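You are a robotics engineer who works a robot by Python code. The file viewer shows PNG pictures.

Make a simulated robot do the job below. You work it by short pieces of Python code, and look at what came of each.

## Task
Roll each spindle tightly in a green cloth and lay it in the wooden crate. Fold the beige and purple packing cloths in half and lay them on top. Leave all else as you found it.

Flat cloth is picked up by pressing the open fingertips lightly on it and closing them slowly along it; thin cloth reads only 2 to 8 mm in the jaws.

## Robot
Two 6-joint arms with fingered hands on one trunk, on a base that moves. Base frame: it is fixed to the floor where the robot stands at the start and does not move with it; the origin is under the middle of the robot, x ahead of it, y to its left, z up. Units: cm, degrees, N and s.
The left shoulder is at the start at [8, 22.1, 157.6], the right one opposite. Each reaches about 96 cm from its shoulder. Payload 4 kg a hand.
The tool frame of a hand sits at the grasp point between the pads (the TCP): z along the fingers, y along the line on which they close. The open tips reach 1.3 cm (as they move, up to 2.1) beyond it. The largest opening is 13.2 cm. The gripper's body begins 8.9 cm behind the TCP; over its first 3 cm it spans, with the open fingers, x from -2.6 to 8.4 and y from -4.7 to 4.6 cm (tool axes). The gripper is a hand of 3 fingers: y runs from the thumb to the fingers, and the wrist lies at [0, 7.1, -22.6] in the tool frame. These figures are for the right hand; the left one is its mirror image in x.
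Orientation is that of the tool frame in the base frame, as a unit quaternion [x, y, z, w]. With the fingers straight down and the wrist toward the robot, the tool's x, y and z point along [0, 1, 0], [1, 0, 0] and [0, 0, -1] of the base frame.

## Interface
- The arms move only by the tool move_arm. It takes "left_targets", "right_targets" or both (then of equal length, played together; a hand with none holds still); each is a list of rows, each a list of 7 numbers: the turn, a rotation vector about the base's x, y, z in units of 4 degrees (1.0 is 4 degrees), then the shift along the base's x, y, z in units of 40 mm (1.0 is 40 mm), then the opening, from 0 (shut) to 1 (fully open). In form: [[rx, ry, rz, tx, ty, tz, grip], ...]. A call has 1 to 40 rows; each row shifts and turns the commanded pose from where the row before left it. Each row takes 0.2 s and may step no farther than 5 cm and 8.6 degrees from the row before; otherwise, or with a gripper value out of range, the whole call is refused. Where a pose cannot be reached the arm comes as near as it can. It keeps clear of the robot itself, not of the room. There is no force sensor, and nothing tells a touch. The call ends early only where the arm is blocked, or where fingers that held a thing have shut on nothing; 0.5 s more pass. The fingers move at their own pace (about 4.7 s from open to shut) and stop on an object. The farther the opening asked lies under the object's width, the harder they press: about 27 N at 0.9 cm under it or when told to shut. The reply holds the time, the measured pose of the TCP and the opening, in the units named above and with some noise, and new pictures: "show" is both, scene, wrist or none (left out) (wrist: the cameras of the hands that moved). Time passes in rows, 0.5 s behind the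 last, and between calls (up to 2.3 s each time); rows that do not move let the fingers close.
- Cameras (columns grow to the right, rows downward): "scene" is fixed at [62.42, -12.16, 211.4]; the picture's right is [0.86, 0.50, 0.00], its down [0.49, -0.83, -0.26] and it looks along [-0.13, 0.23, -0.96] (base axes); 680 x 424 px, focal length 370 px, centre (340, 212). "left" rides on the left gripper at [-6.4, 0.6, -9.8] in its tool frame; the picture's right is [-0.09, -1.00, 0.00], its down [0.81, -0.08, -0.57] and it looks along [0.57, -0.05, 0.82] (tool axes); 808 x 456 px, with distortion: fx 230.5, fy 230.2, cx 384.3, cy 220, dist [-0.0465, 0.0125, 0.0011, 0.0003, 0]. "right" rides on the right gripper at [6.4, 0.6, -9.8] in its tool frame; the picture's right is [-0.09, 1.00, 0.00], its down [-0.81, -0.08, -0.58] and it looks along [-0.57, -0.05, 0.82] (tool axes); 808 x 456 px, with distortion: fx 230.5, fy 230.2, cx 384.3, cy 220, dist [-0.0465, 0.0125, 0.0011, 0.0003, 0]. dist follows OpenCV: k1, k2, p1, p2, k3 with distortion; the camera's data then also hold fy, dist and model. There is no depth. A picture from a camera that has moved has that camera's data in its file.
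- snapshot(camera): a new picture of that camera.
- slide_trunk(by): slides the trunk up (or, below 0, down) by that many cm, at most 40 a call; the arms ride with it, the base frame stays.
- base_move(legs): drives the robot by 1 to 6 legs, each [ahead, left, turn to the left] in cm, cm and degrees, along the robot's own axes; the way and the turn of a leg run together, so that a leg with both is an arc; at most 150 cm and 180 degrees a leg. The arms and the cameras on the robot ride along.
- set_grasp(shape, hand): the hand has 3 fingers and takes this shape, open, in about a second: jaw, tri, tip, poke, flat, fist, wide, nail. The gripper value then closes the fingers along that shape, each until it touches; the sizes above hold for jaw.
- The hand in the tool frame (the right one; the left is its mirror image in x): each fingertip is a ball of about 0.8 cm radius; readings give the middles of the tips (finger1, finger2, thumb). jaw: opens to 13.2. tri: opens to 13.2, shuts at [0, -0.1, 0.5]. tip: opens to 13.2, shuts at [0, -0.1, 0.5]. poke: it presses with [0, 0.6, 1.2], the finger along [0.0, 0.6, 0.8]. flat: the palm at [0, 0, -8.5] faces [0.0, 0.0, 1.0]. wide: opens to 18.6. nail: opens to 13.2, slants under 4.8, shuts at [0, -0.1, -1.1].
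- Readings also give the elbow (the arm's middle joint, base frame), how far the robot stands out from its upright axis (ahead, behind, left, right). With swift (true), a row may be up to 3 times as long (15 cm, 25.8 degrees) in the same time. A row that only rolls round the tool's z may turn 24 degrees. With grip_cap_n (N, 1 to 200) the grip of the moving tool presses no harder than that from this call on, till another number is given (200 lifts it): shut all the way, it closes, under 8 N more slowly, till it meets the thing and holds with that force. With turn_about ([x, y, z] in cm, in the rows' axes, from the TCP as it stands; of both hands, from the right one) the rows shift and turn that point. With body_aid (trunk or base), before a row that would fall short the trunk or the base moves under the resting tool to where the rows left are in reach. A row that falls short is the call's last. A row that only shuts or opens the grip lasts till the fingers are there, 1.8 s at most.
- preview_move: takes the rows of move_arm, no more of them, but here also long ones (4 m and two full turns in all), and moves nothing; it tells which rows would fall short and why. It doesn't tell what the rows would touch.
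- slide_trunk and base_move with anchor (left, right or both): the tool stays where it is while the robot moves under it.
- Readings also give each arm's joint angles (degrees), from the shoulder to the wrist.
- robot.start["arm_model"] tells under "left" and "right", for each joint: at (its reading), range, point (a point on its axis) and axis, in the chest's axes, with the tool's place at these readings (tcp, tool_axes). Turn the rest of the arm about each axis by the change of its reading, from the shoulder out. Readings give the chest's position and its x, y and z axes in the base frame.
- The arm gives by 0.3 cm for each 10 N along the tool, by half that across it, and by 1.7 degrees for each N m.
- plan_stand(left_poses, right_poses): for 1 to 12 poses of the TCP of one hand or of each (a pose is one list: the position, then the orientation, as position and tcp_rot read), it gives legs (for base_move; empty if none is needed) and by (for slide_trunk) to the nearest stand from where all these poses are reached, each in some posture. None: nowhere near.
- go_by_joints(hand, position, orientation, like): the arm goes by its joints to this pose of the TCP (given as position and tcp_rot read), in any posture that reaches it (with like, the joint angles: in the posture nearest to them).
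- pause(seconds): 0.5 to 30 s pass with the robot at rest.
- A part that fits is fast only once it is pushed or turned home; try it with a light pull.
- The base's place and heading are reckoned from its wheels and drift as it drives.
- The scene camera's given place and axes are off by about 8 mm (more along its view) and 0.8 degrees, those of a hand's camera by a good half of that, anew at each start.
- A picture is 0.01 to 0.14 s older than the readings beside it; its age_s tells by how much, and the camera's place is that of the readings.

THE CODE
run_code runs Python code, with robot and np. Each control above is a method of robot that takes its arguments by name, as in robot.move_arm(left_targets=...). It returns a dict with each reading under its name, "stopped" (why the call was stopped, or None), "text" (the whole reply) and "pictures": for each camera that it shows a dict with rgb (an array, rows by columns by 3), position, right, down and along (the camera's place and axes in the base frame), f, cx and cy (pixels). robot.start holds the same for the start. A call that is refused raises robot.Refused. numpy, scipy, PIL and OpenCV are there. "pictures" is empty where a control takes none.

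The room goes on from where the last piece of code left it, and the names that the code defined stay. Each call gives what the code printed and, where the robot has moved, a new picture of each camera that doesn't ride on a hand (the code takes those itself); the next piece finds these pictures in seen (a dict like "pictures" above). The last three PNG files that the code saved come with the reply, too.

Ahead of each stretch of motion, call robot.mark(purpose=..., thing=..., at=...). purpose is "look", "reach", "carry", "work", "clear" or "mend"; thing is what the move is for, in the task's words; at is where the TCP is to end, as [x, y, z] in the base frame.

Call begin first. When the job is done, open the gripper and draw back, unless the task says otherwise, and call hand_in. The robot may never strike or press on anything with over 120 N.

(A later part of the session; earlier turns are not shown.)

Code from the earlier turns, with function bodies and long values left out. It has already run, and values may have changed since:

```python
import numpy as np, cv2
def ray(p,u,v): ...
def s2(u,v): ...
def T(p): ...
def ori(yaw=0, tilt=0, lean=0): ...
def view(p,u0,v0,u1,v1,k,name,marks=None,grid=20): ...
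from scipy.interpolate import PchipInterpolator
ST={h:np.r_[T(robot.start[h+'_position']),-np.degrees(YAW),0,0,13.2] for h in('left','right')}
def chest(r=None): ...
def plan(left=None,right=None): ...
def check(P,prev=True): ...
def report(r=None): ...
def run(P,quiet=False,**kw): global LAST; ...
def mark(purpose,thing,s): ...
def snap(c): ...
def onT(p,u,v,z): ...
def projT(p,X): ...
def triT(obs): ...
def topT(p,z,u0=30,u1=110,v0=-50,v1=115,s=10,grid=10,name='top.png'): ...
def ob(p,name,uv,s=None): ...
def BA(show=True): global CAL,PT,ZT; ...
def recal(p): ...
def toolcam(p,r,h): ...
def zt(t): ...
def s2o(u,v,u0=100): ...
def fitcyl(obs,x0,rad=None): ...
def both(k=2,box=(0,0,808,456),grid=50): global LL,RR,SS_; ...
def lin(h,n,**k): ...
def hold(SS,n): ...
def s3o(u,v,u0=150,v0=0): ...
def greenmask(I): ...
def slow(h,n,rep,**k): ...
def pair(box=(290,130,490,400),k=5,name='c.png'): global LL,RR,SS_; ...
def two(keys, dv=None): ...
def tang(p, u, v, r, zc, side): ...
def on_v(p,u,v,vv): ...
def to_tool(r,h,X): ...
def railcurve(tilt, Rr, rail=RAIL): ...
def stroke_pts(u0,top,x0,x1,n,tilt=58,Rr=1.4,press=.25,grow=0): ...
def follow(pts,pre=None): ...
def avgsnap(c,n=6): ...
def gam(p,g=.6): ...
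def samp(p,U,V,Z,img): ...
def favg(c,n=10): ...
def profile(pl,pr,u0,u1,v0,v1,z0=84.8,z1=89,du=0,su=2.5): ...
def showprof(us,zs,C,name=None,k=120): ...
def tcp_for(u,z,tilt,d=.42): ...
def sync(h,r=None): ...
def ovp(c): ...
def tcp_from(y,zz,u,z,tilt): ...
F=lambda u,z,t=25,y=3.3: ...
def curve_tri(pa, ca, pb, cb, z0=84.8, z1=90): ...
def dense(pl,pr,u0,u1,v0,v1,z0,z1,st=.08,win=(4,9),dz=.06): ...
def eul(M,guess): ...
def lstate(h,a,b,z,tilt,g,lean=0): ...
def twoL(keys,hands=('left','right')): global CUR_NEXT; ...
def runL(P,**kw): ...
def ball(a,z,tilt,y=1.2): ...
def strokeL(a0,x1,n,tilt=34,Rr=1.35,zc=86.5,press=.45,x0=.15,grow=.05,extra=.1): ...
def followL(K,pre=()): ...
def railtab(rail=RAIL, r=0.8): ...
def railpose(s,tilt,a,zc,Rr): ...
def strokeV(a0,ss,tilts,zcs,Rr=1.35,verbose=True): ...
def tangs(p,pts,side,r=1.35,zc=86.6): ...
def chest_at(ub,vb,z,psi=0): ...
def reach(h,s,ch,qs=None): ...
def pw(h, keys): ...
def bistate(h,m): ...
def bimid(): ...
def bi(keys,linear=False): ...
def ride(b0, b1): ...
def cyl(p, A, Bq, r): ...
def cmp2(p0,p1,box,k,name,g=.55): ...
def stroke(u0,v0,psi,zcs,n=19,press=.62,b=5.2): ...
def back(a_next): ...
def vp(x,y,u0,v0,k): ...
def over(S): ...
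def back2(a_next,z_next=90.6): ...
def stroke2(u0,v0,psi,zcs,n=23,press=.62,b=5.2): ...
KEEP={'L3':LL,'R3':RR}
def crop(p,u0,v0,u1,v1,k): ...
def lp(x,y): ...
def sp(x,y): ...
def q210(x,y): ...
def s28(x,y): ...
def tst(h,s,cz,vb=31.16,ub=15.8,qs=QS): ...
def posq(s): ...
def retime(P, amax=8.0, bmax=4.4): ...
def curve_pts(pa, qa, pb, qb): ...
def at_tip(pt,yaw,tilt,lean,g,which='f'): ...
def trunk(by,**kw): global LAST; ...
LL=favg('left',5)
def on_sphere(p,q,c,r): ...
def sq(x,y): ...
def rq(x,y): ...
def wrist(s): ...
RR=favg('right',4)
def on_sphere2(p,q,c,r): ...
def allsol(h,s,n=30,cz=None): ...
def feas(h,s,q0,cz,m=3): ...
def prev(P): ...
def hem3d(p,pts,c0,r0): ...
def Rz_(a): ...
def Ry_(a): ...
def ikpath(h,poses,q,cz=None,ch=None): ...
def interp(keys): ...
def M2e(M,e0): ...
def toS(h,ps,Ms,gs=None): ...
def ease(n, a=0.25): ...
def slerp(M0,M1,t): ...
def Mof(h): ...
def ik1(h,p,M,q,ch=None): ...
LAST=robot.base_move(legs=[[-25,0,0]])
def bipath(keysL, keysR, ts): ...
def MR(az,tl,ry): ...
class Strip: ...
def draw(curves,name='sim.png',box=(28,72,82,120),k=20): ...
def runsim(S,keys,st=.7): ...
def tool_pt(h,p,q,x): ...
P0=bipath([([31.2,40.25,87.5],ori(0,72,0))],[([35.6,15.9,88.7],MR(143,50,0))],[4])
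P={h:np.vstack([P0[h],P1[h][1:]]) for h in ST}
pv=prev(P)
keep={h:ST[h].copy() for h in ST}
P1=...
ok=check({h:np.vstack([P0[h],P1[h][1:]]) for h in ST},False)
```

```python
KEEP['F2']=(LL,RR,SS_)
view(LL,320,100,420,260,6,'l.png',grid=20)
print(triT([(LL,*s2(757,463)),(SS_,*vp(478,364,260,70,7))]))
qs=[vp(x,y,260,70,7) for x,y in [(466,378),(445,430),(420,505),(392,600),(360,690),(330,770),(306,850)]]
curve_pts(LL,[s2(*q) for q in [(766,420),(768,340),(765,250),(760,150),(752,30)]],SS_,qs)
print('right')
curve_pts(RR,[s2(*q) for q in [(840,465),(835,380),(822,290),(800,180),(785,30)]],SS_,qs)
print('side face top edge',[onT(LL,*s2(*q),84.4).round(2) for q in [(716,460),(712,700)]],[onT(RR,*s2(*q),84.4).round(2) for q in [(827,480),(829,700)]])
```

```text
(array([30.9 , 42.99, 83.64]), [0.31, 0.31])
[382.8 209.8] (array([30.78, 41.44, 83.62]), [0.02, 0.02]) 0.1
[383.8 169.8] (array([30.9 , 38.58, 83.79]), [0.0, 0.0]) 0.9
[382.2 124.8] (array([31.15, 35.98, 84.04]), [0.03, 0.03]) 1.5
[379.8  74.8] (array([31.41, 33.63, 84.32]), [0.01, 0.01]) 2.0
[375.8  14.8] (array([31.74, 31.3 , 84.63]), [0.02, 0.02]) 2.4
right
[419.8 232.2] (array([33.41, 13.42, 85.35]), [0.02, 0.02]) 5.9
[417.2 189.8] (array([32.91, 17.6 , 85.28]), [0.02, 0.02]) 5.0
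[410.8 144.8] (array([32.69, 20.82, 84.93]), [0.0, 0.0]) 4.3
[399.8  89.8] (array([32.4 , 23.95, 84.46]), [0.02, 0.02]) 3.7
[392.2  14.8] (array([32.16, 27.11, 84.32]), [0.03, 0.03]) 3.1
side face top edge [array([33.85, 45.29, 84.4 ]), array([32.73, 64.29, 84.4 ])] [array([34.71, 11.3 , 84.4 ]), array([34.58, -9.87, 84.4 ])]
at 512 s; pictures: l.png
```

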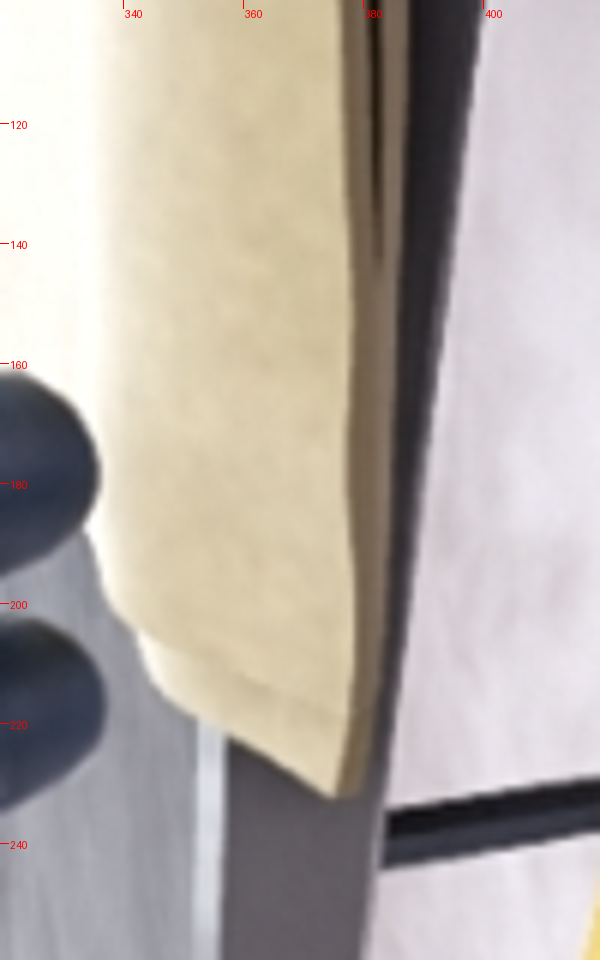

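```python
def thumb_path(h,keys,yaw,tilt,lean):
    # keys: (rows, thumb point, opening)
    M=Mof(h);g0=ST[h][6];p0=ST[h][:3]+M@[0,-(g0/2+.88),.4]
    ts=np.r_[0,np.cumsum([k[0] for k in keys])];A=np.array([np.r_[p0,g0,ST[h][3:6]]]+[np.r_[k[1],k[2],yaw,tilt,lean] for k in keys])
    X=PchipInterpolator(ts,A)(np.arange(ts[-1]+1))
    return np.array([at_tip(x[:3],*x[4:7],x[3],'t') for x in X])
S=thumb_path('left',[(5,[31.9,39.1,82.1],4.5),(3,[32.4,39.1,84.2],3.4),(4,[32.45,39.1,85.1],1.2)],0,70,0)
for i in range(4):
    s=S[-1].copy();s[6]=0;S=np.vstack([S,s])
P={'left':S};ok=check(P,False);pv=prev(P);print(ok,pv)
if ok and 'every row' in pv[0]:
    mark('reach','folded beige packing cloth, left corner',S[-1])
    run(P,grip_cap_n=20)
    pair((290,100,490,300),4,'c.png')
```

```text
left 16 rows, max turn 0.0, max shift 1.5
left ik err max 0.00 at 6 min [-51. -19.  71. -35. -42.  59.] max [-40. -13.  76. -29. -38.  74.] step [3. 1. 2. 1. 1. 4.] end [-41. -15.  75. -30. -41.  60.]
True ['every row is in reach']
left cmd [32.58 39.1  86.63  0.   70.    0.    0.  ] off [ 0.15 -0.03  0.02] [-0.1  0.3 -0.1] w 0.0 tips [[-1.19, 0.53, 0.55], [1.13, 0.53, 0.75], [-0.05, -0.91, 0.51]] q [-41.1, -15.2, 75.7, -29.5, -40.9, 59.8]
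right cmd [26.5 20.  85.8  0.  68.   0.   4.5] off [0.23 0.1  0.01] [-0. -0.  0.] w 4.37 tips [[1.21, 2.98, 0.5], [-1.16, 3.04, 0.56], [0.09, -3.29, 0.46]] q [-45.7, -23.4, 80.6, -30.9, -41.3, 66.6]
t 517.5 chest [-14.92, 29.21, 158.46] base [-14.57, 29.25, 9.4]
at 518 s; pictures: scene, c.png
```

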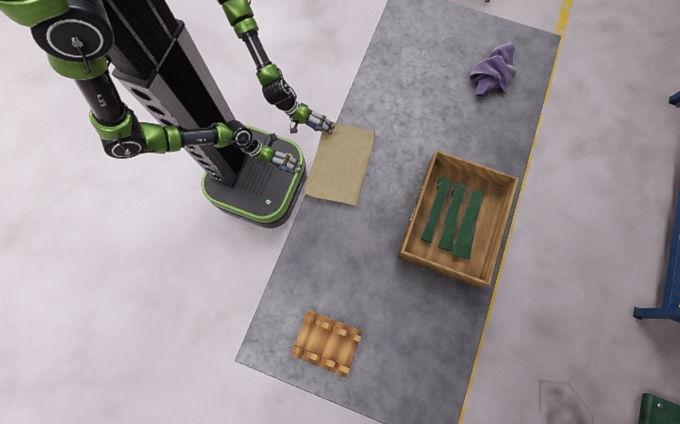

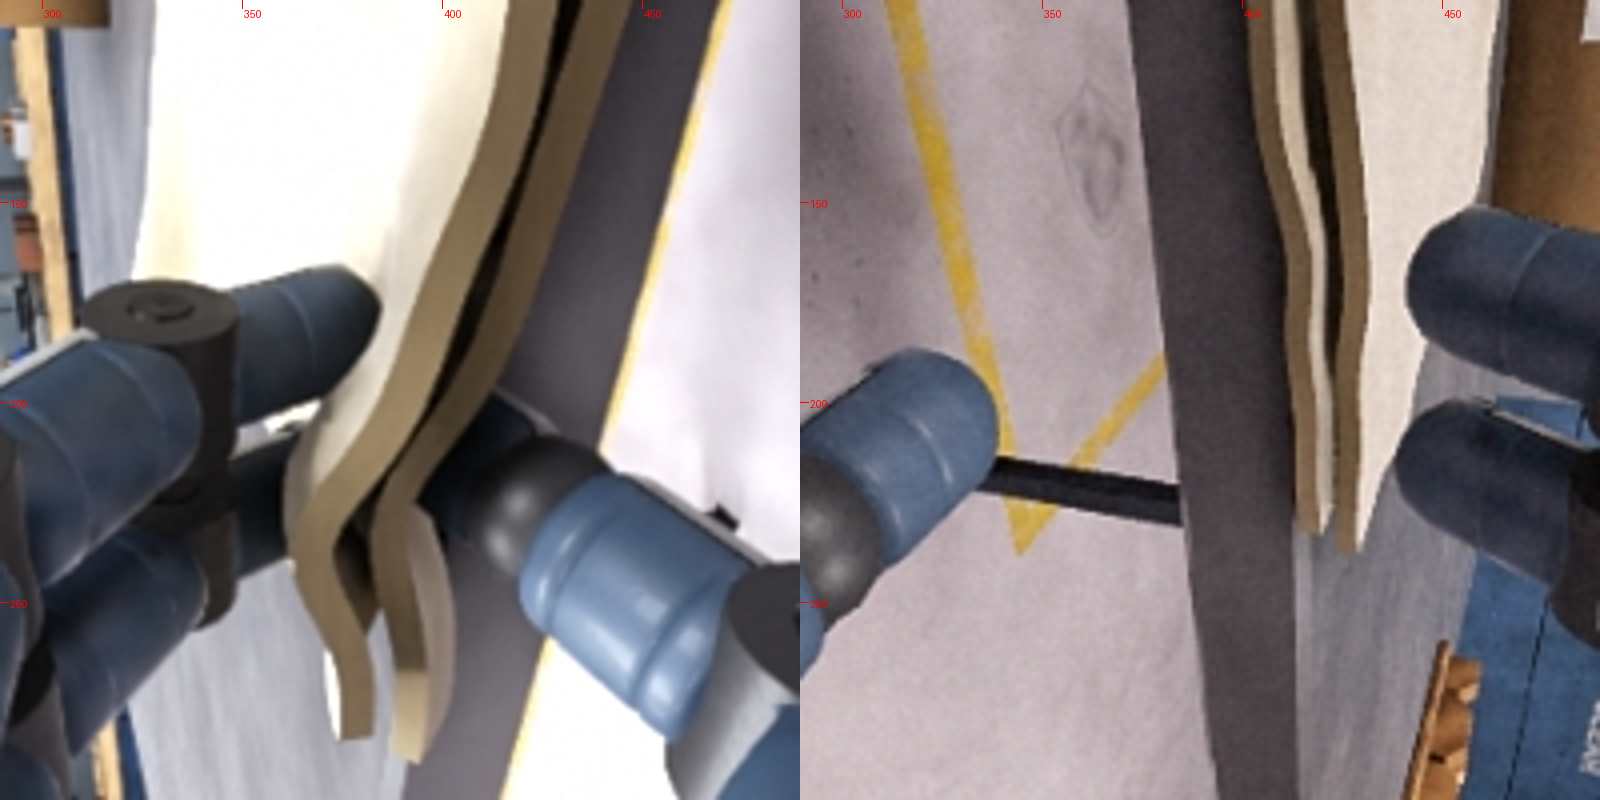

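```python
P=bipath([([29.9,41.3,86.9],ori(0,70,0))],[([29.3,20,85.2],ori(0,70,0))],[6])
ok=check(P,False);pv=prev(P);print(ok,pv)
if ok and 'every row' in pv[0]:
    mark('work','folded beige packing cloth: draw it over the table edge',P['left'][-1])
    run(P,grip_cap_n=20)
    pair((290,20,490,300),4,'c.png')
    view(SS_,260,70,400,240,7,'s.png',grid=20)
```

```text
left 6 rows, max turn 0.0, max shift 0.7
left ik err max 0.00 at 0 min [-41. -20.  75. -30. -41.  60.] max [-41. -15.  79. -30. -40.  61.] step [0. 1. 1. 0. 0. 0.] end [-41. -20.  79. -30. -40.  61.]
right 6 rows, max turn 0.4, max shift 0.6
right ik err max 0.00 at 0 min [-45. -23.  76. -33. -41.  63.] max [-40. -20.  80. -31. -37.  66.] step [1. 1. 1. 0. 1. 1.] end [-40. -20.  76. -33. -37.  63.]
True ['every row is in reach']
left cmd [29.9 41.3 86.9  0.  70.   0.   0. ] off [0.13 0.06 0.  ] [-0.1  0.3 -0.1] w 0.0 tips [[-1.19, 0.53, 0.55], [1.21, 0.63, 0.61], [-0.05, -0.91, 0.51]] q [-41.2, -20.2, 79.8, -30.0, -40.2, 60.5]
right cmd [29.3 20.  85.2 -0.  70.   0.   4.5] off [ 0.21  0.03 -0.03] [0.1 0.1 0.1] w 4.37 tips [[1.21, 2.98, 0.5], [-1.16, 3.04, 0.56], [0.09, -3.29, 0.46]] q [-39.7, -20.0, 75.9, -32.4, -36.5, 63.1]
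t 519.3 chest [-14.93, 29.23, 158.46] base [-14.57, 29.25, 9.4]
at 519 s; pictures: scene, c.png, s.png
```

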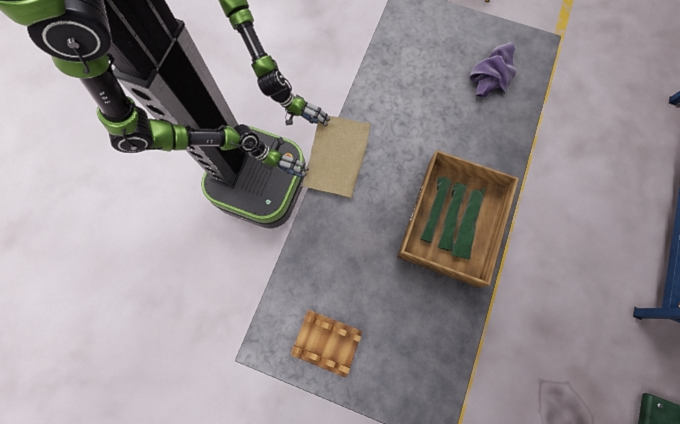

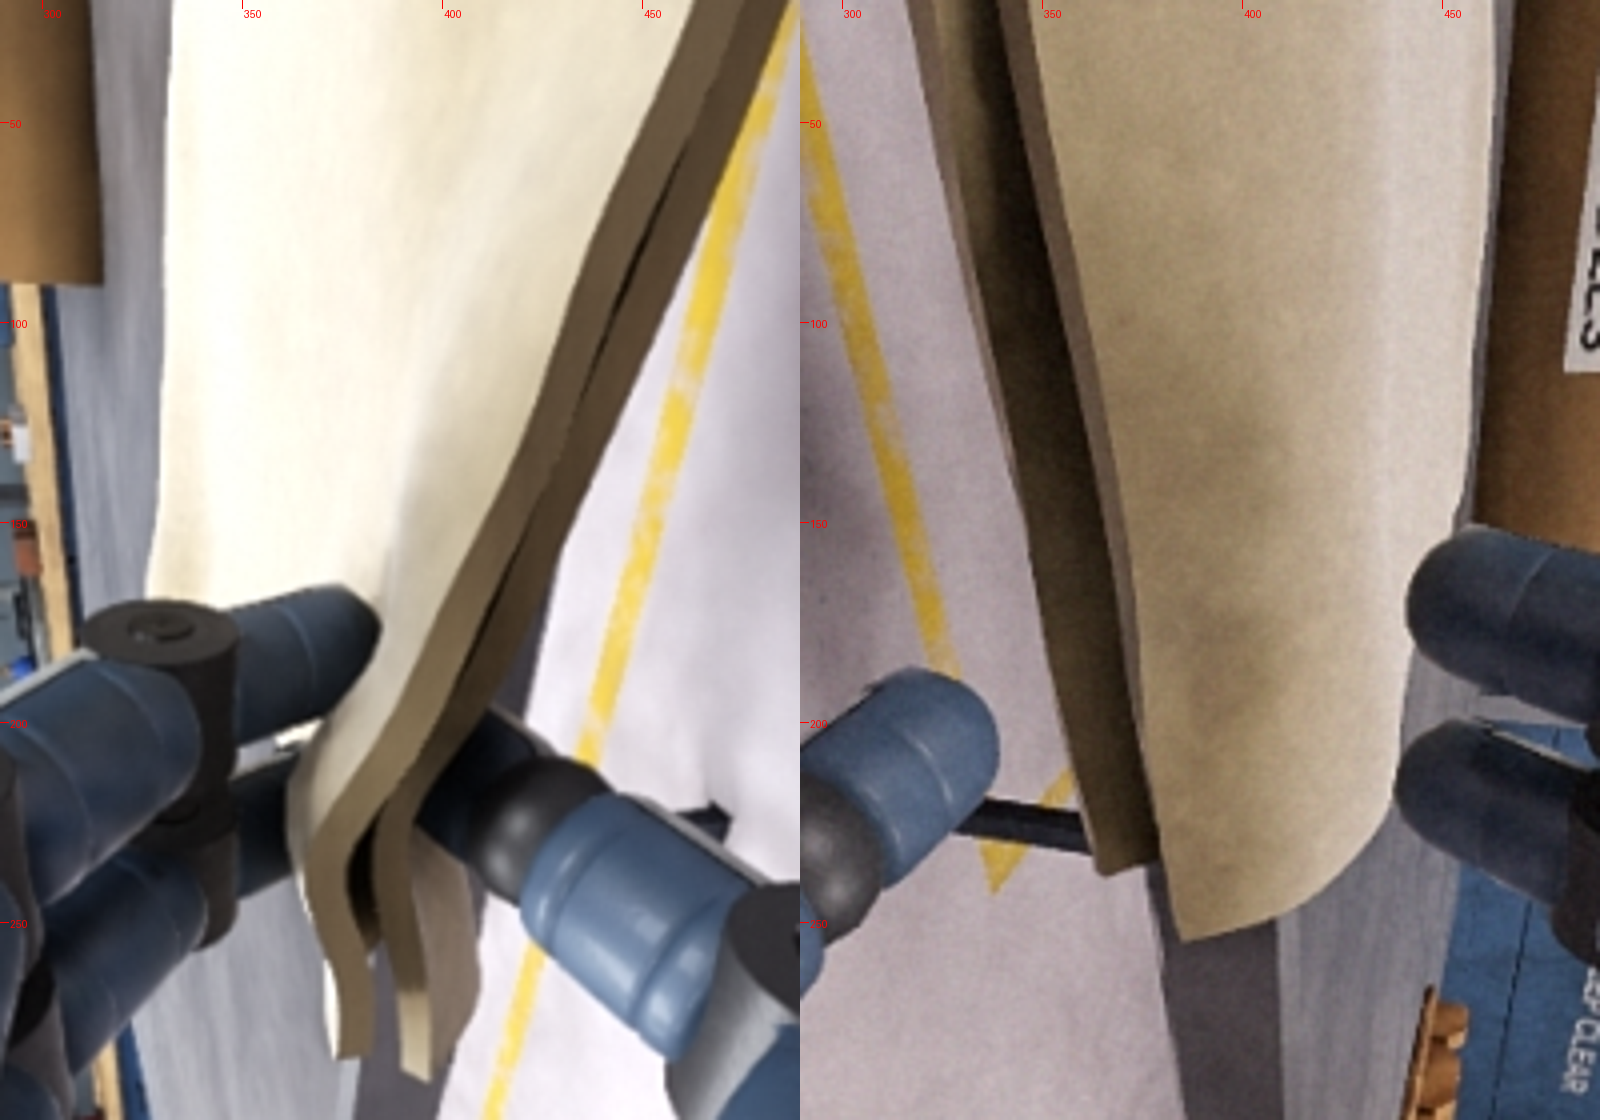

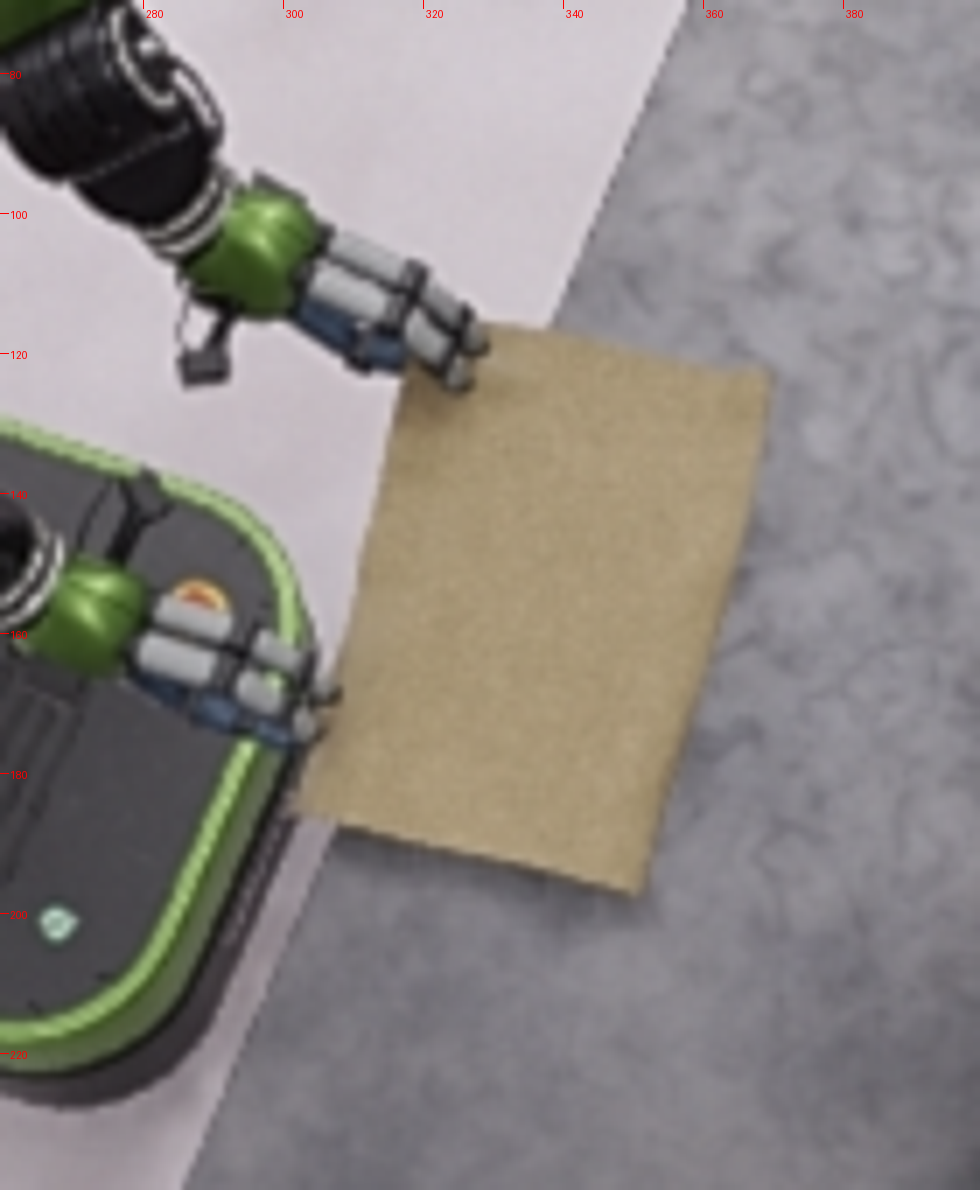

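```python
KEEP['F3']=(LL,RR,SS_)
f=lambda x,y:vp(x-800,y,290,20,4)
print(triT([(RR,*f(1184,940)),(SS_,*vp(293,815,260,70,7))]))
print('side hem',[onT(SS_,*vp(x,y,260,70,7),86.1).round(1) for x,y in [(340,823),(480,858),(640,893)]])
for q in [(1103,875),(1065,720),(1030,560),(985,360),(945,170),(908,0)]:
    o,d=ray(RR,*f(*q));o=T(o);d=T(d);print(q,[(o+d*(u-o[0])/d[0]).round(1).tolist() for u in (31.5,32,32.5,33)])
view(RR,300,120,480,290,6,'r.png',grid=20)
```

```text
(array([31.67, 14.94, 83.67]), [0.1, 0.1])
side hem [array([34.7, 14.8, 86.1]), array([42. , 15.6, 86.1]), array([50.3, 16.9, 86.1])]
(1103, 875) [[31.5, 16.1, 82.5], [32.0, 15.6, 82.2], [32.5, 15.2, 81.9], [33.0, 14.7, 81.6]]
(1065, 720) [[31.5, 18.9, 82.3], [32.0, 18.6, 82.0], [32.5, 18.2, 81.7], [33.0, 17.9, 81.4]]
(1030, 560) [[31.5, 21.2, 82.2], [32.0, 21.0, 81.9], [32.5, 20.8, 81.6], [33.0, 20.6, 81.3]]
(985, 360) [[31.5, 23.6, 82.1], [32.0, 23.5, 81.8], [32.5, 23.4, 81.5], [33.0, 23.4, 81.2]]
(945, 170) [[31.5, 25.4, 82.0], [32.0, 25.5, 81.7], [32.5, 25.5, 81.4], [33.0, 25.5, 81.1]]
(908, 0) [[31.5, 26.8, 82.0], [32.0, 26.9, 81.6], [32.5, 27.0, 81.3], [33.0, 27.1, 81.0]]
at 519 s; pictures: r.png
```

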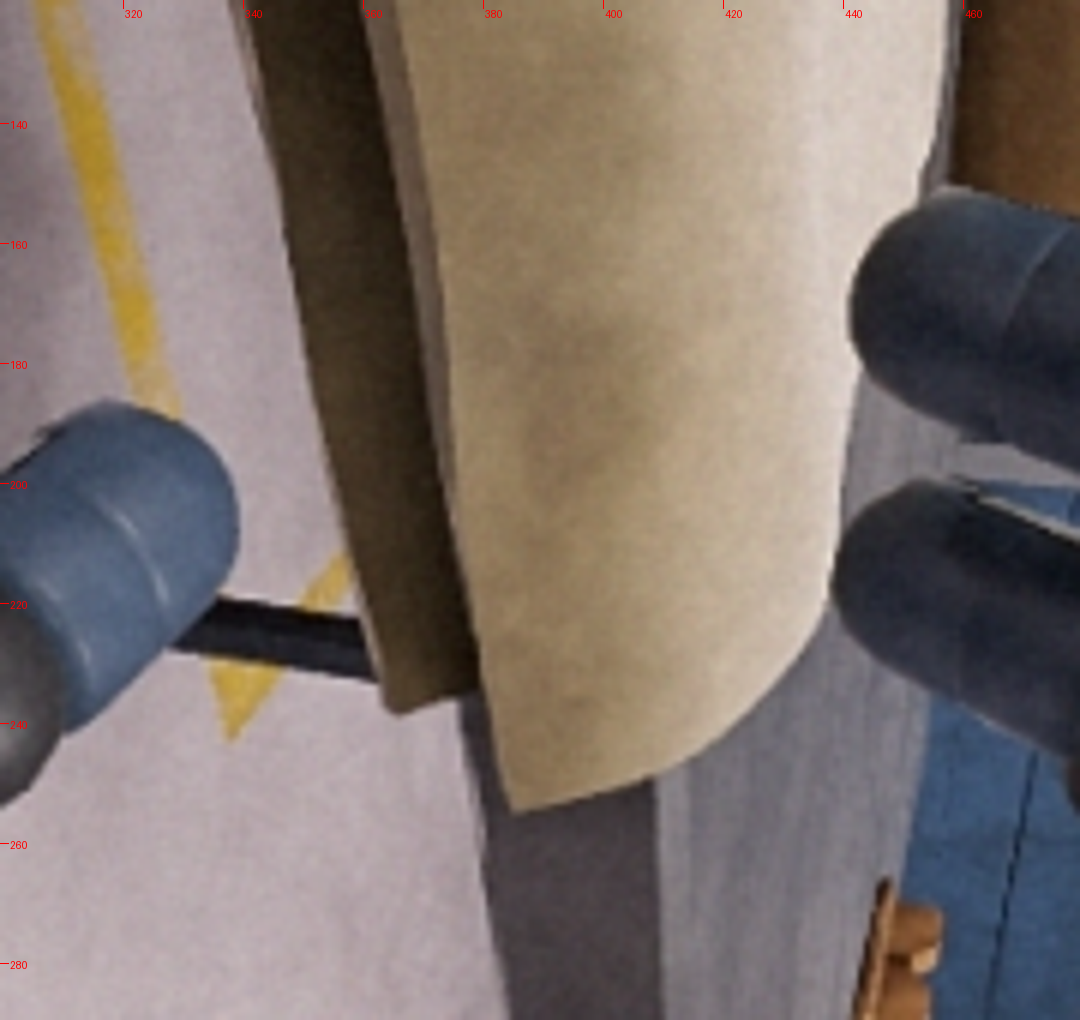

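```python
for q in [vp(461,712,300,120,6),vp(510,1015,300,120,6),vp(660,900,300,120,6)]:
    o,d=ray(RR,*q);o=T(o);d=T(d);print([(o+d*(u-o[0])/d[0]).round(1).tolist() for u in (33.7,)])
S=thumb_path('right',[(3,[30.3,18.6,80.6],5.6),(4,[33.3,18.3,80.5],5.7),(3,[32.7,18.3,82.1],5.2)],0,78,0)
P={'right':S};ok=check(P,False);pv=prev(P);print(ok,pv)
M=ori(0,78,0);print([(s[:3]+ori(*s[3:6])@[0,s[6]/2+.82,.5]).round(1).tolist() for s in S])
if ok and 'every row' in pv[0]:
    mark('reach','folded beige packing cloth, right corner',S[-1])
    run(P)
    RR=snap('right');view(RR,240,100,480,300,5,'r.png',grid=20)
```

```text
[[33.7, 14.2, 82.1]]
[[33.7, 8.3, 82.3]]
[[33.7, 11.5, 84.6]]
right 10 rows, max turn 3.8, max shift 1.0
right ik err max 0.00 at 8 min [-40. -20.  63. -55. -37.  63.] max [-30. -14.  76. -33. -23.  82.] step [2. 1. 4. 9. 4. 8.] end [-31. -16.  68. -48. -26.  71.]
True ['every row is in reach']
[[30.8, 20.0, 87.9], [31.1, 19.4, 87.8], [31.4, 18.9, 87.8], [31.9, 18.6, 87.7], [32.8, 18.5, 87.7], [33.8, 18.4, 87.7], [34.6, 18.3, 87.7], [34.9, 18.3, 87.7], [34.9, 18.3, 87.9], [34.7, 18.3, 88.3], [34.2, 18.3, 88.8]]
left cmd [29.9 41.3 86.9  0.  70.   0.   0. ] off [0.14 0.05 0.01] [-0.   0.3 -0.3] w 0.0 tips [[-1.19, 0.53, 0.55], [1.21, 0.63, 0.61], [-0.05, -0.91, 0.51]] q [-41.2, -20.2, 79.8, -30.0, -40.2, 60.6]
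right cmd [33.03 18.3  85.59  0.   78.    0.    5.2 ] off [ 0.22  0.06 -0.05] [0.1 0.1 0. ] w 5.11 tips [[1.15, 3.4, 0.47], [-1.24, 3.41, 0.61], [0.01, -3.41, 0.41]] q [-31.4, -16.5, 68.0, -47.6, -25.7, 70.6]
t 522.4 chest [-14.94, 29.23, 158.46] base [-14.57, 29.25, 9.4]
at 522 s; pictures: scene, r.png
```

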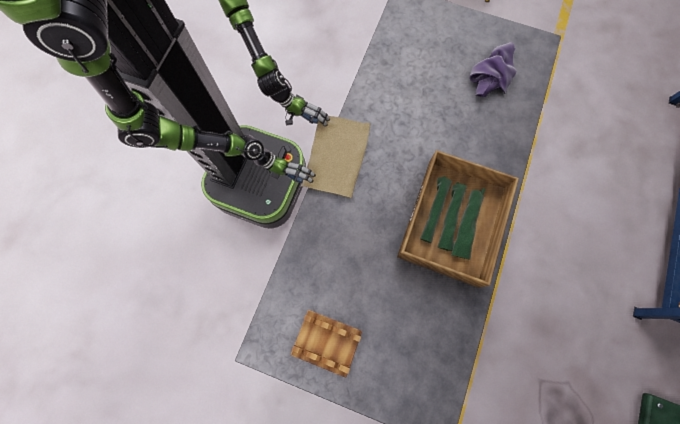

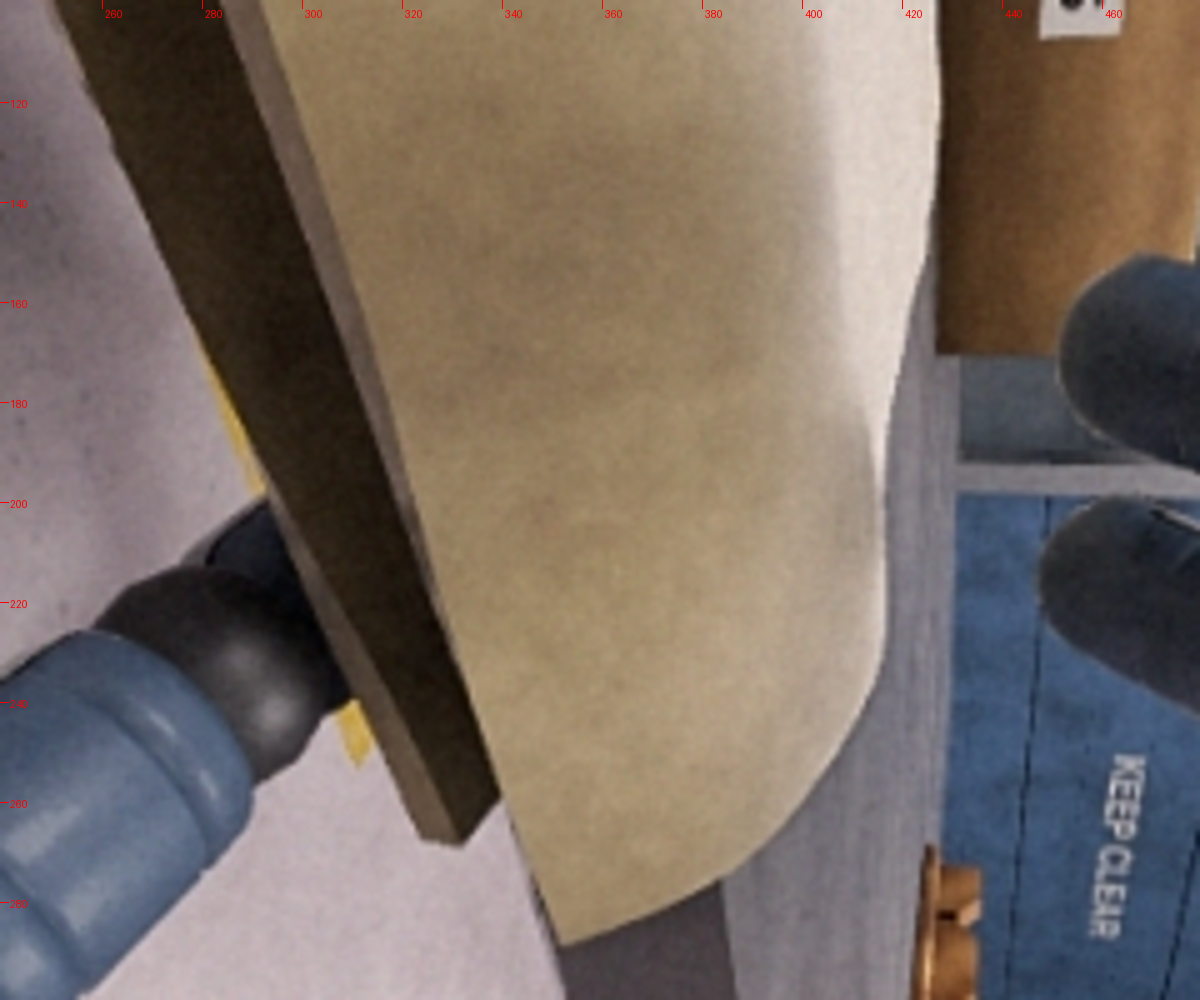

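```python
S=thumb_path('right',[(4,[32.3,18.3,83.9],3.3),(4,[32.4,18.3,85.1],1.2)],0,70,0)
for i in range(4):
    s=S[-1].copy();s[6]=0;S=np.vstack([S,s])
P={'right':S};ok=check(P,False);pv=prev(P);print(ok,pv)
if ok and 'every row' in pv[0]:
    run(P,grip_cap_n=20)
    pair((290,60,490,320),4,'c.png')
    view(SS_,260,70,400,240,7,'s.png',grid=20)
```

```text
right 12 rows, max turn 2.9, max shift 0.3
right ik err max 0.00 at 8 min [-31. -19.  68. -48. -35.  47.] max [-29. -16.  78. -25. -26.  71.] step [ 1.  1.  4. 10.  3. 11.] end [-29. -19.  78. -25. -35.  47.]
True ['every row is in reach']
left cmd [29.9 41.3 86.9  0.  70.   0.   0. ] off [0.15 0.05 0.  ] [-0.   0.3 -0.3] w 0.0 tips [[-1.19, 0.53, 0.55], [1.21, 0.63, 0.61], [-0.05, -0.91, 0.51]] q [-41.2, -20.2, 79.8, -30.0, -40.2, 60.6]
right cmd [32.53 18.3  86.63  0.   70.    0.    0.  ] off [ 0.34  0.06 -0.05] [0.1 0.  0. ] w 1.21 tips [[1.17, 0.91, 0.34], [-1.22, 0.92, 0.22], [0.01, -0.87, 0.15]] q [-29.1, -19.2, 78.2, -25.2, -34.9, 47.2]
t 525.6 chest [-14.93, 29.24, 158.46] base [-14.57, 29.25, 9.4]
at 526 s; pictures: scene, c.png, s.png
```

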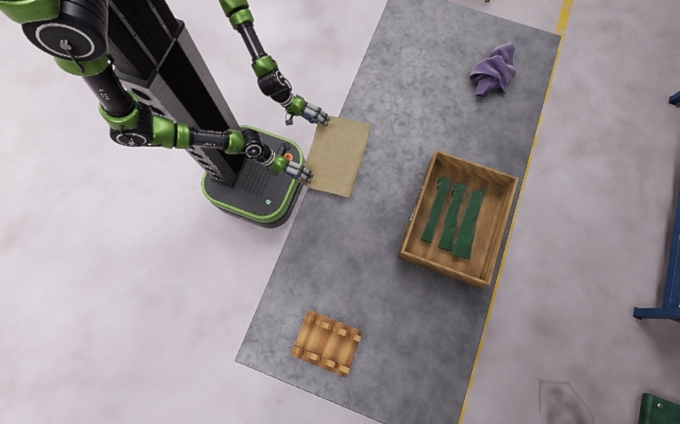

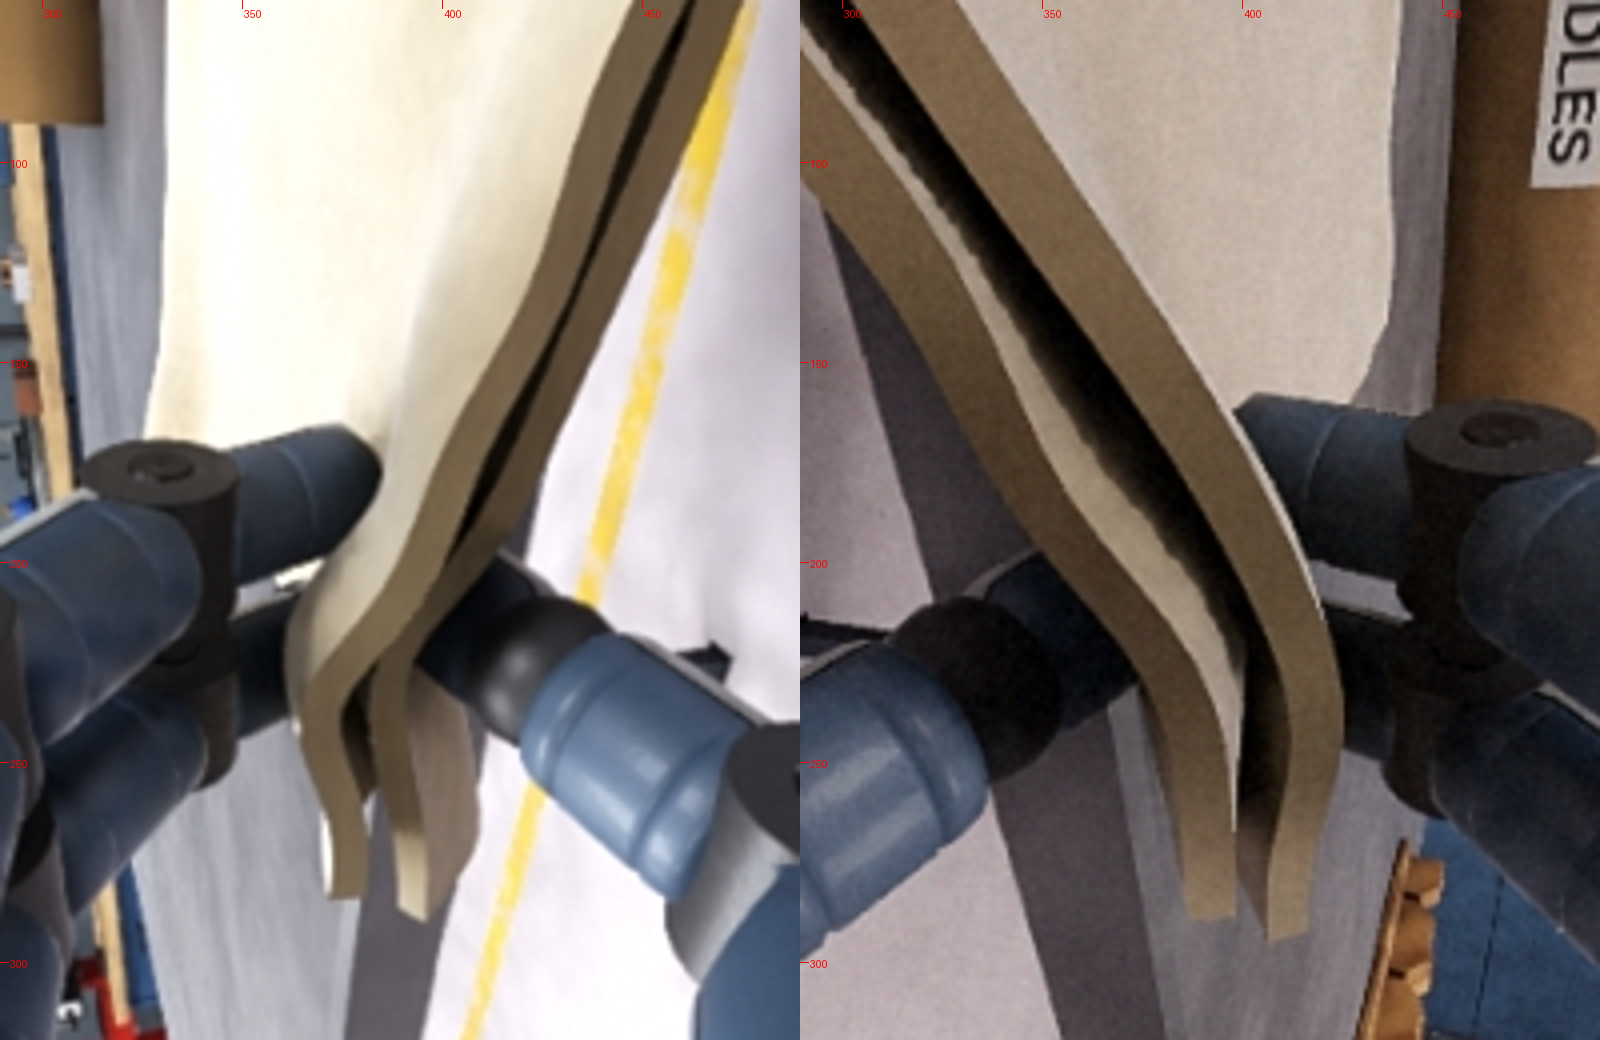

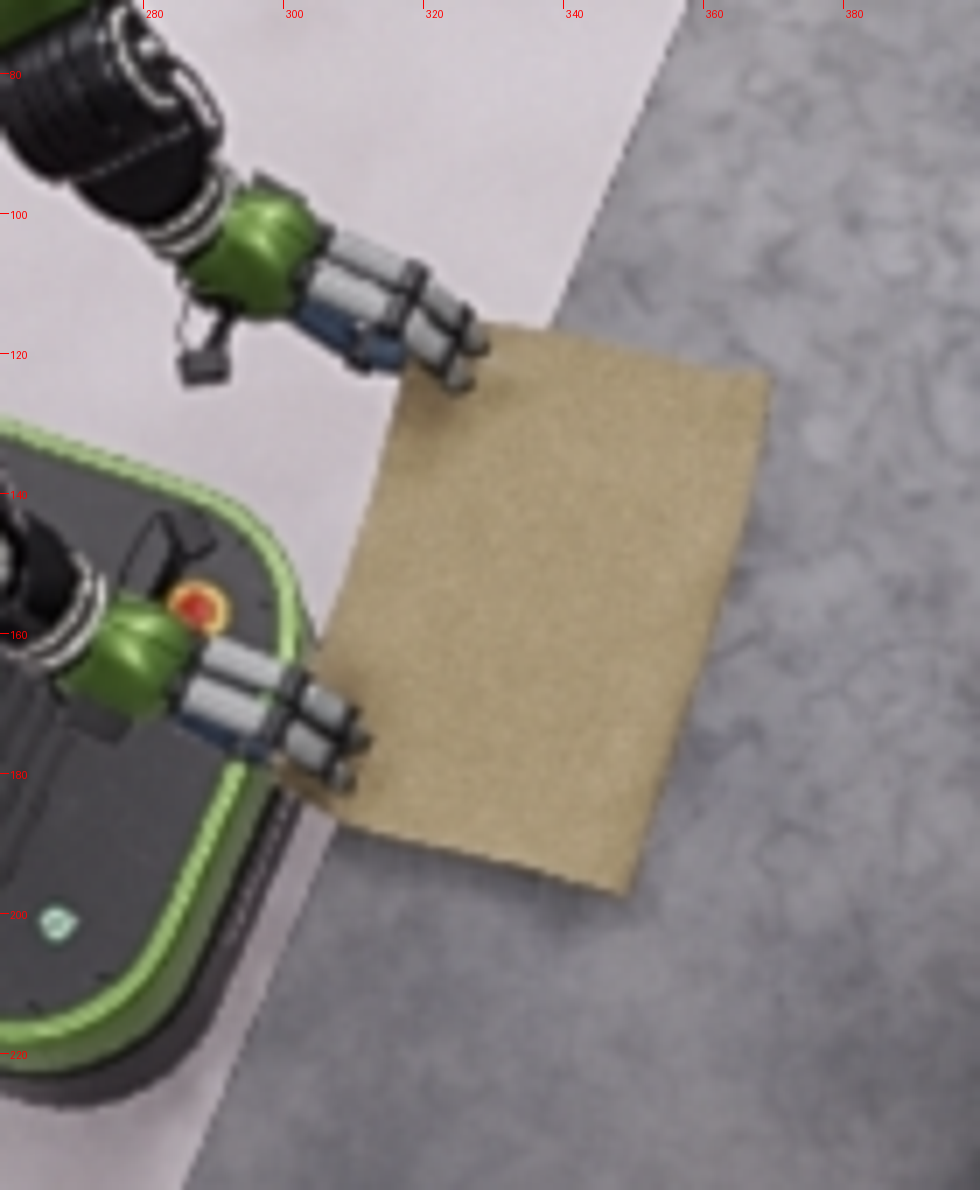

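```python
print(LAST['text'])
```

```text
clock: 525.6
left_position: [23.33, 45.48, 86.9]
left_tcp_rot: [0.535, 0.622, 0.433, 0.373]
left_width: 0.0
left_shape: jaw
left_fingertips: [[-1.19, 0.53, 0.55], [1.21, 0.63, 0.61], [-0.05, -0.91, 0.51]]
left_joint angles: [-41.2, -20.2, 0.0, 79.8, -30.0, -40.2, 60.6]
left_elbow: [-18.6, 57.3, 122.0]
right_position: [29.65, 23.2, 86.58]
right_tcp_rot: [0.533, 0.622, 0.436, 0.372]
right_width: 1.21
right_shape: jaw
right_fingertips: [[1.17, 0.91, 0.34], [-1.22, 0.92, 0.22], [0.01, -0.87, 0.15]]
right_joint angles: [-29.1, -19.2, 0.0, 78.2, -25.2, -34.9, 47.2]
right_elbow: [-10.4, 3.3, 121.8]
right joints allow a turn about the tool's z of: [30.0, -150.0]
trunk travel left (down, up): [-83.7, 0.3]
robot x, y, heading: [-14.57, 29.25, 9.4]
stands out: [45.0, 29.0, 36.0, 34.0]
chest position: [-14.93, 29.24, 158.46]
chest axes: [[0.9872, 0.1594, -0.0006], [-0.1594, 0.9872, 0.0], [0.0006, 0.0001, 1.0]]
at 526 s; pictures: none, as the robot has not moved
```

```python
P=bipath([([35.5,40,97.5],ori(0,66,0)),([46,35.5,111],ori(0,62,0)),([52,33.7,116],ori(0,65,0))],
         [([37.6,17,96.8],ori(0,66,0)),([46.6,12.5,110],ori(0,62,0)),([52,10.7,114.9],ori(0,65,0))],[6,13,17])
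print(np.linalg.norm(P['left'][:,:3]-P['right'][:,:3],axis=1).round(1))
ok=check(P,False);pv=prev(P);print(ok,pv)
if ok and 'every row' in pv[0]:
    mark('carry','folded beige packing cloth',[79.8,33.7,96.6])
    run(P,grip_cap_n=20)
    pair((200,0,600,340),2,'c.png')
    view(SS_,300,70,460,260,6,'s.png',grid=20)
```

```text
[23.2 23.2 23.1 23.1 23.1 23.1 23.1 23.1 23.1 23.1 23.  23.  23.  23.  23.  23.  23.  23. ]
left 17 rows, max turn 0.9, max shift 3.2
left ik err max 0.00 at 4 min [-41. -21.  79. -30. -91.  25.] max [-28.   8. 109. -11. -40.  61.] step [2. 4. 4. 3. 5. 5.] end [-28.   8. 105. -11. -91.  25.]
right 17 rows, max turn 0.9, max shift 3.0
right ik err max 0.00 at 4 min [-29. -21.  78. -25. -88.   2.] max [ -2.   0. 114.  -1. -35.  47.] step [3. 3. 5. 3. 5. 5.] end [ -2.   0. 112.  -1. -88.   2.]
True ['every row is in reach']
left cmd [ 52.   33.7 116.   -0.   65.   -0.    0. ] off [ 0.22  0.02 -0.01] [-0.  -0.  -0.1] w 0.0 tips [[-1.19, 0.53, 0.55], [1.21, 0.63, 0.61], [-0.05, -0.91, 0.51]] q [-28.1, 7.9, 105.7, -11.4, -91.0, 25.2]
right cmd [ 52.   10.7 114.9  -0.   65.   -0.    0. ] off [ 0.4   0.02 -0.08] [ 0.1  0.1 -0.1] w 1.17 tips [[1.17, 0.91, 0.34], [-1.22, 0.72, 0.24], [0.01, -0.87, 0.15]] q [-2.2, 0.3, 112.8, -1.0, -88.0, 2.4]
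t 530.0 chest [-14.68, 29.2, 158.46] base [-14.57, 29.25, 9.4]
at 530 s; pictures: scene, c.png, s.png
```

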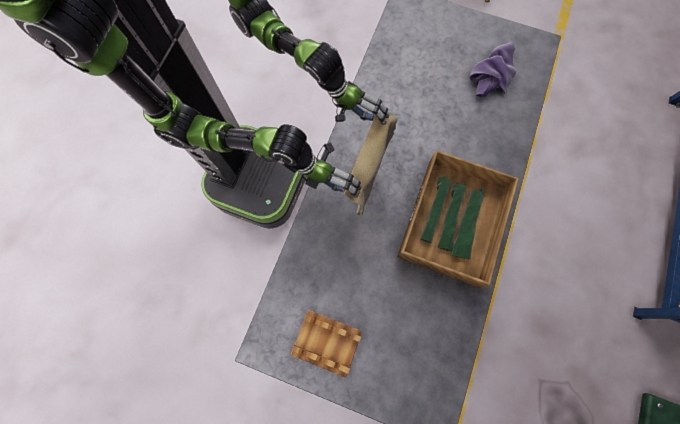

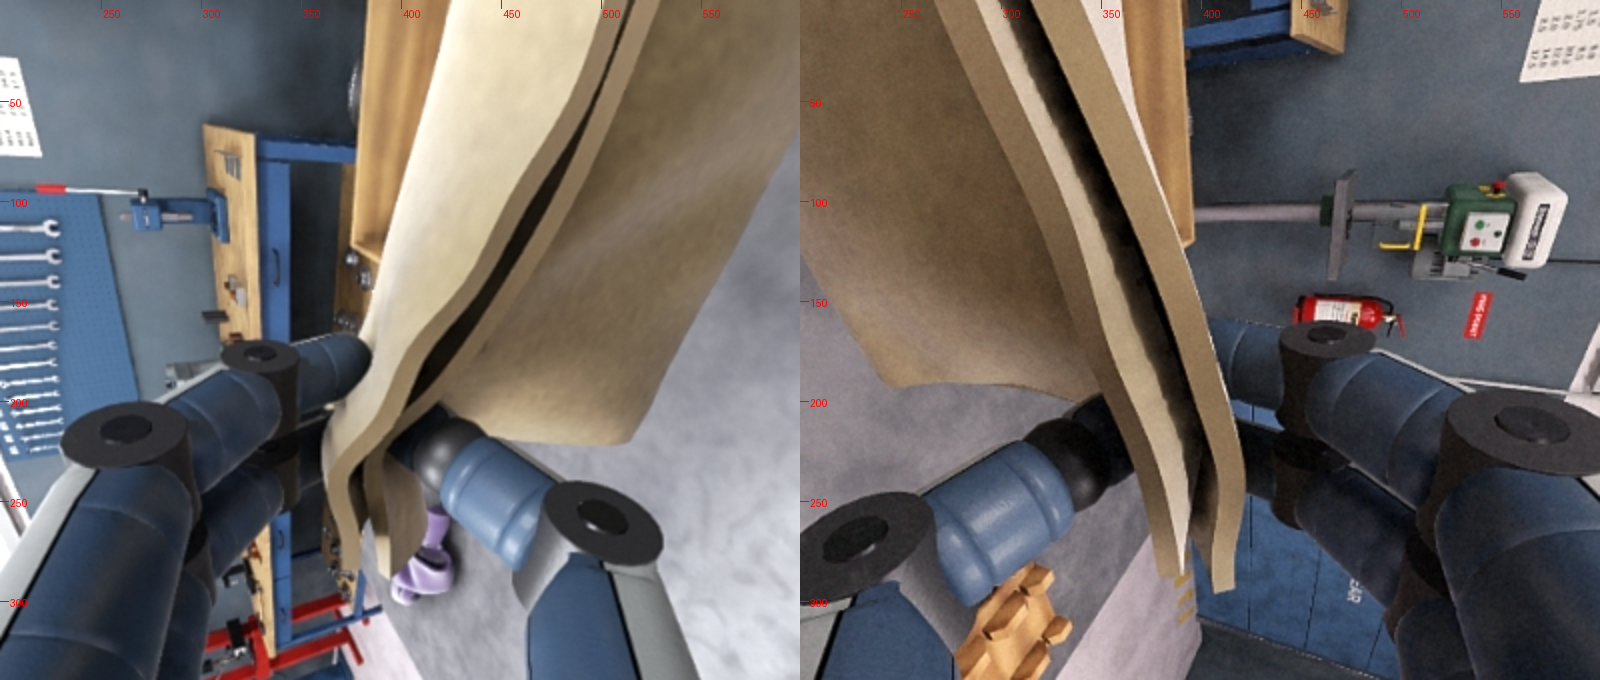

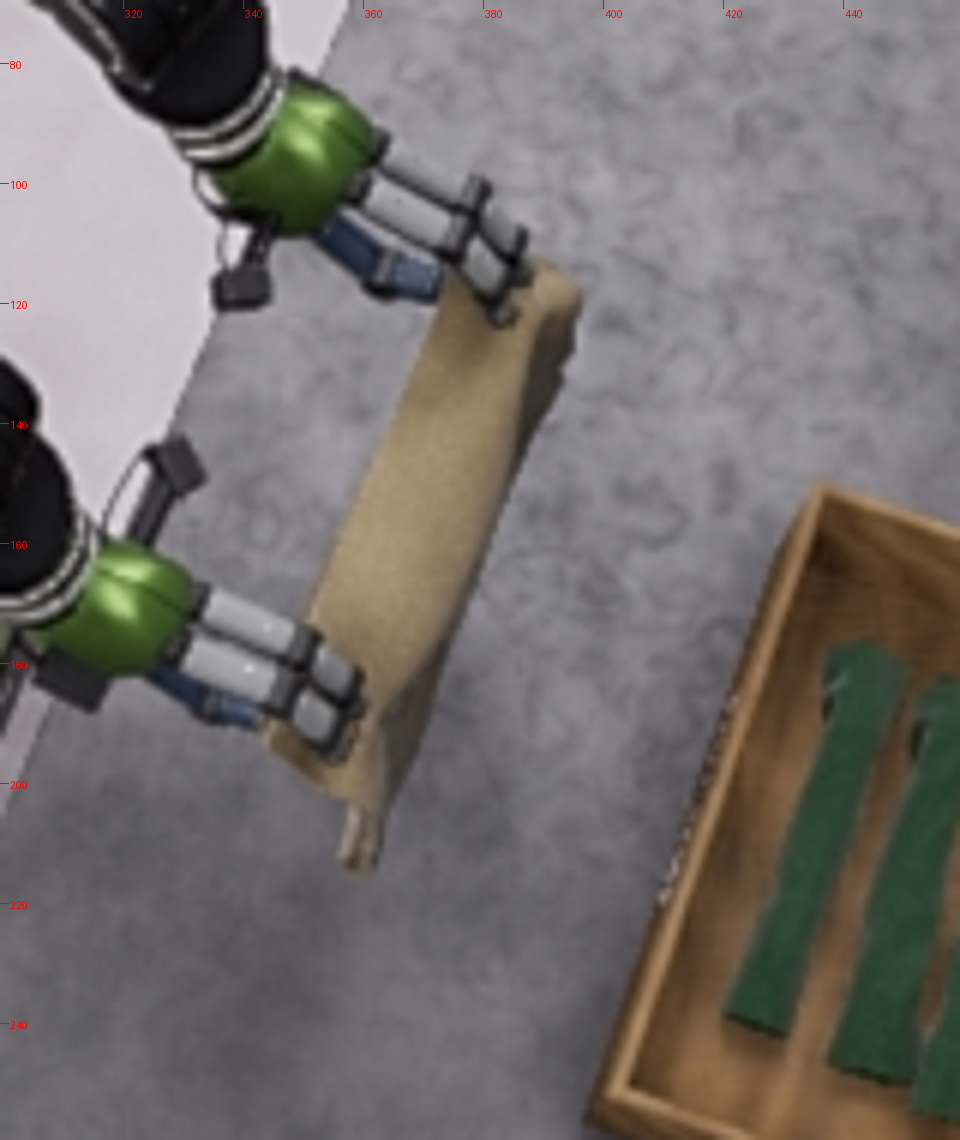

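```python
print(triT([(RR,*vp(890-800,387,200,0,2)),(SS_,*vp(350,868,300,70,6))]))
o,d=ray(LL,*vp(628,442,200,0,2));o=T(o);d=T(d);print([(o+d*(v-o[1])/d[1]).round(1).tolist() for v in (36,37,38)])
mark('carry','folded beige packing cloth',[77.5,33.7,116])
LAST=robot.base_move(legs=[[25.4,0,0]])
for h in ST: sync(h)
report();print(T(np.r_[LAST['robot x, y, heading'][:2],0]))
```

```text
(array([ 55.17,   8.  , 100.04]), [0.3, 0.3])
[[51.4, 36.0, 105.4], [52.3, 37.0, 103.6], [53.3, 38.0, 101.9]]
left cmd [ 77.63  34.29 115.88   0.13  64.81   0.22   0.  ] off [0. 0. 0.] [ 0. -0. -0.] w 0.0 tips [[-1.19, 0.53, 0.55], [1.21, 0.63, 0.61], [-0.05, -0.91, 0.51]] q [-28.1, 8.1, 105.5, -11.3, -91.1, 25.2]
right cmd [ 77.86  11.33 114.77   0.05  64.91   0.37   0.  ] off [ 0. -0.  0.] [-0. -0. -0.] w 1.17 tips [[1.17, 0.91, 0.34], [-1.22, 0.72, 0.24], [0.01, -0.87, 0.15]] q [-2.2, 0.3, 112.9, -1.1, -88.1, 2.4]
t 532.7 chest [10.41, 33.3, 158.46] base [9.83, 32.84, 9.6]
[14.76534283 30.93669587  0.        ]
at 533 s; pictures: scene
```

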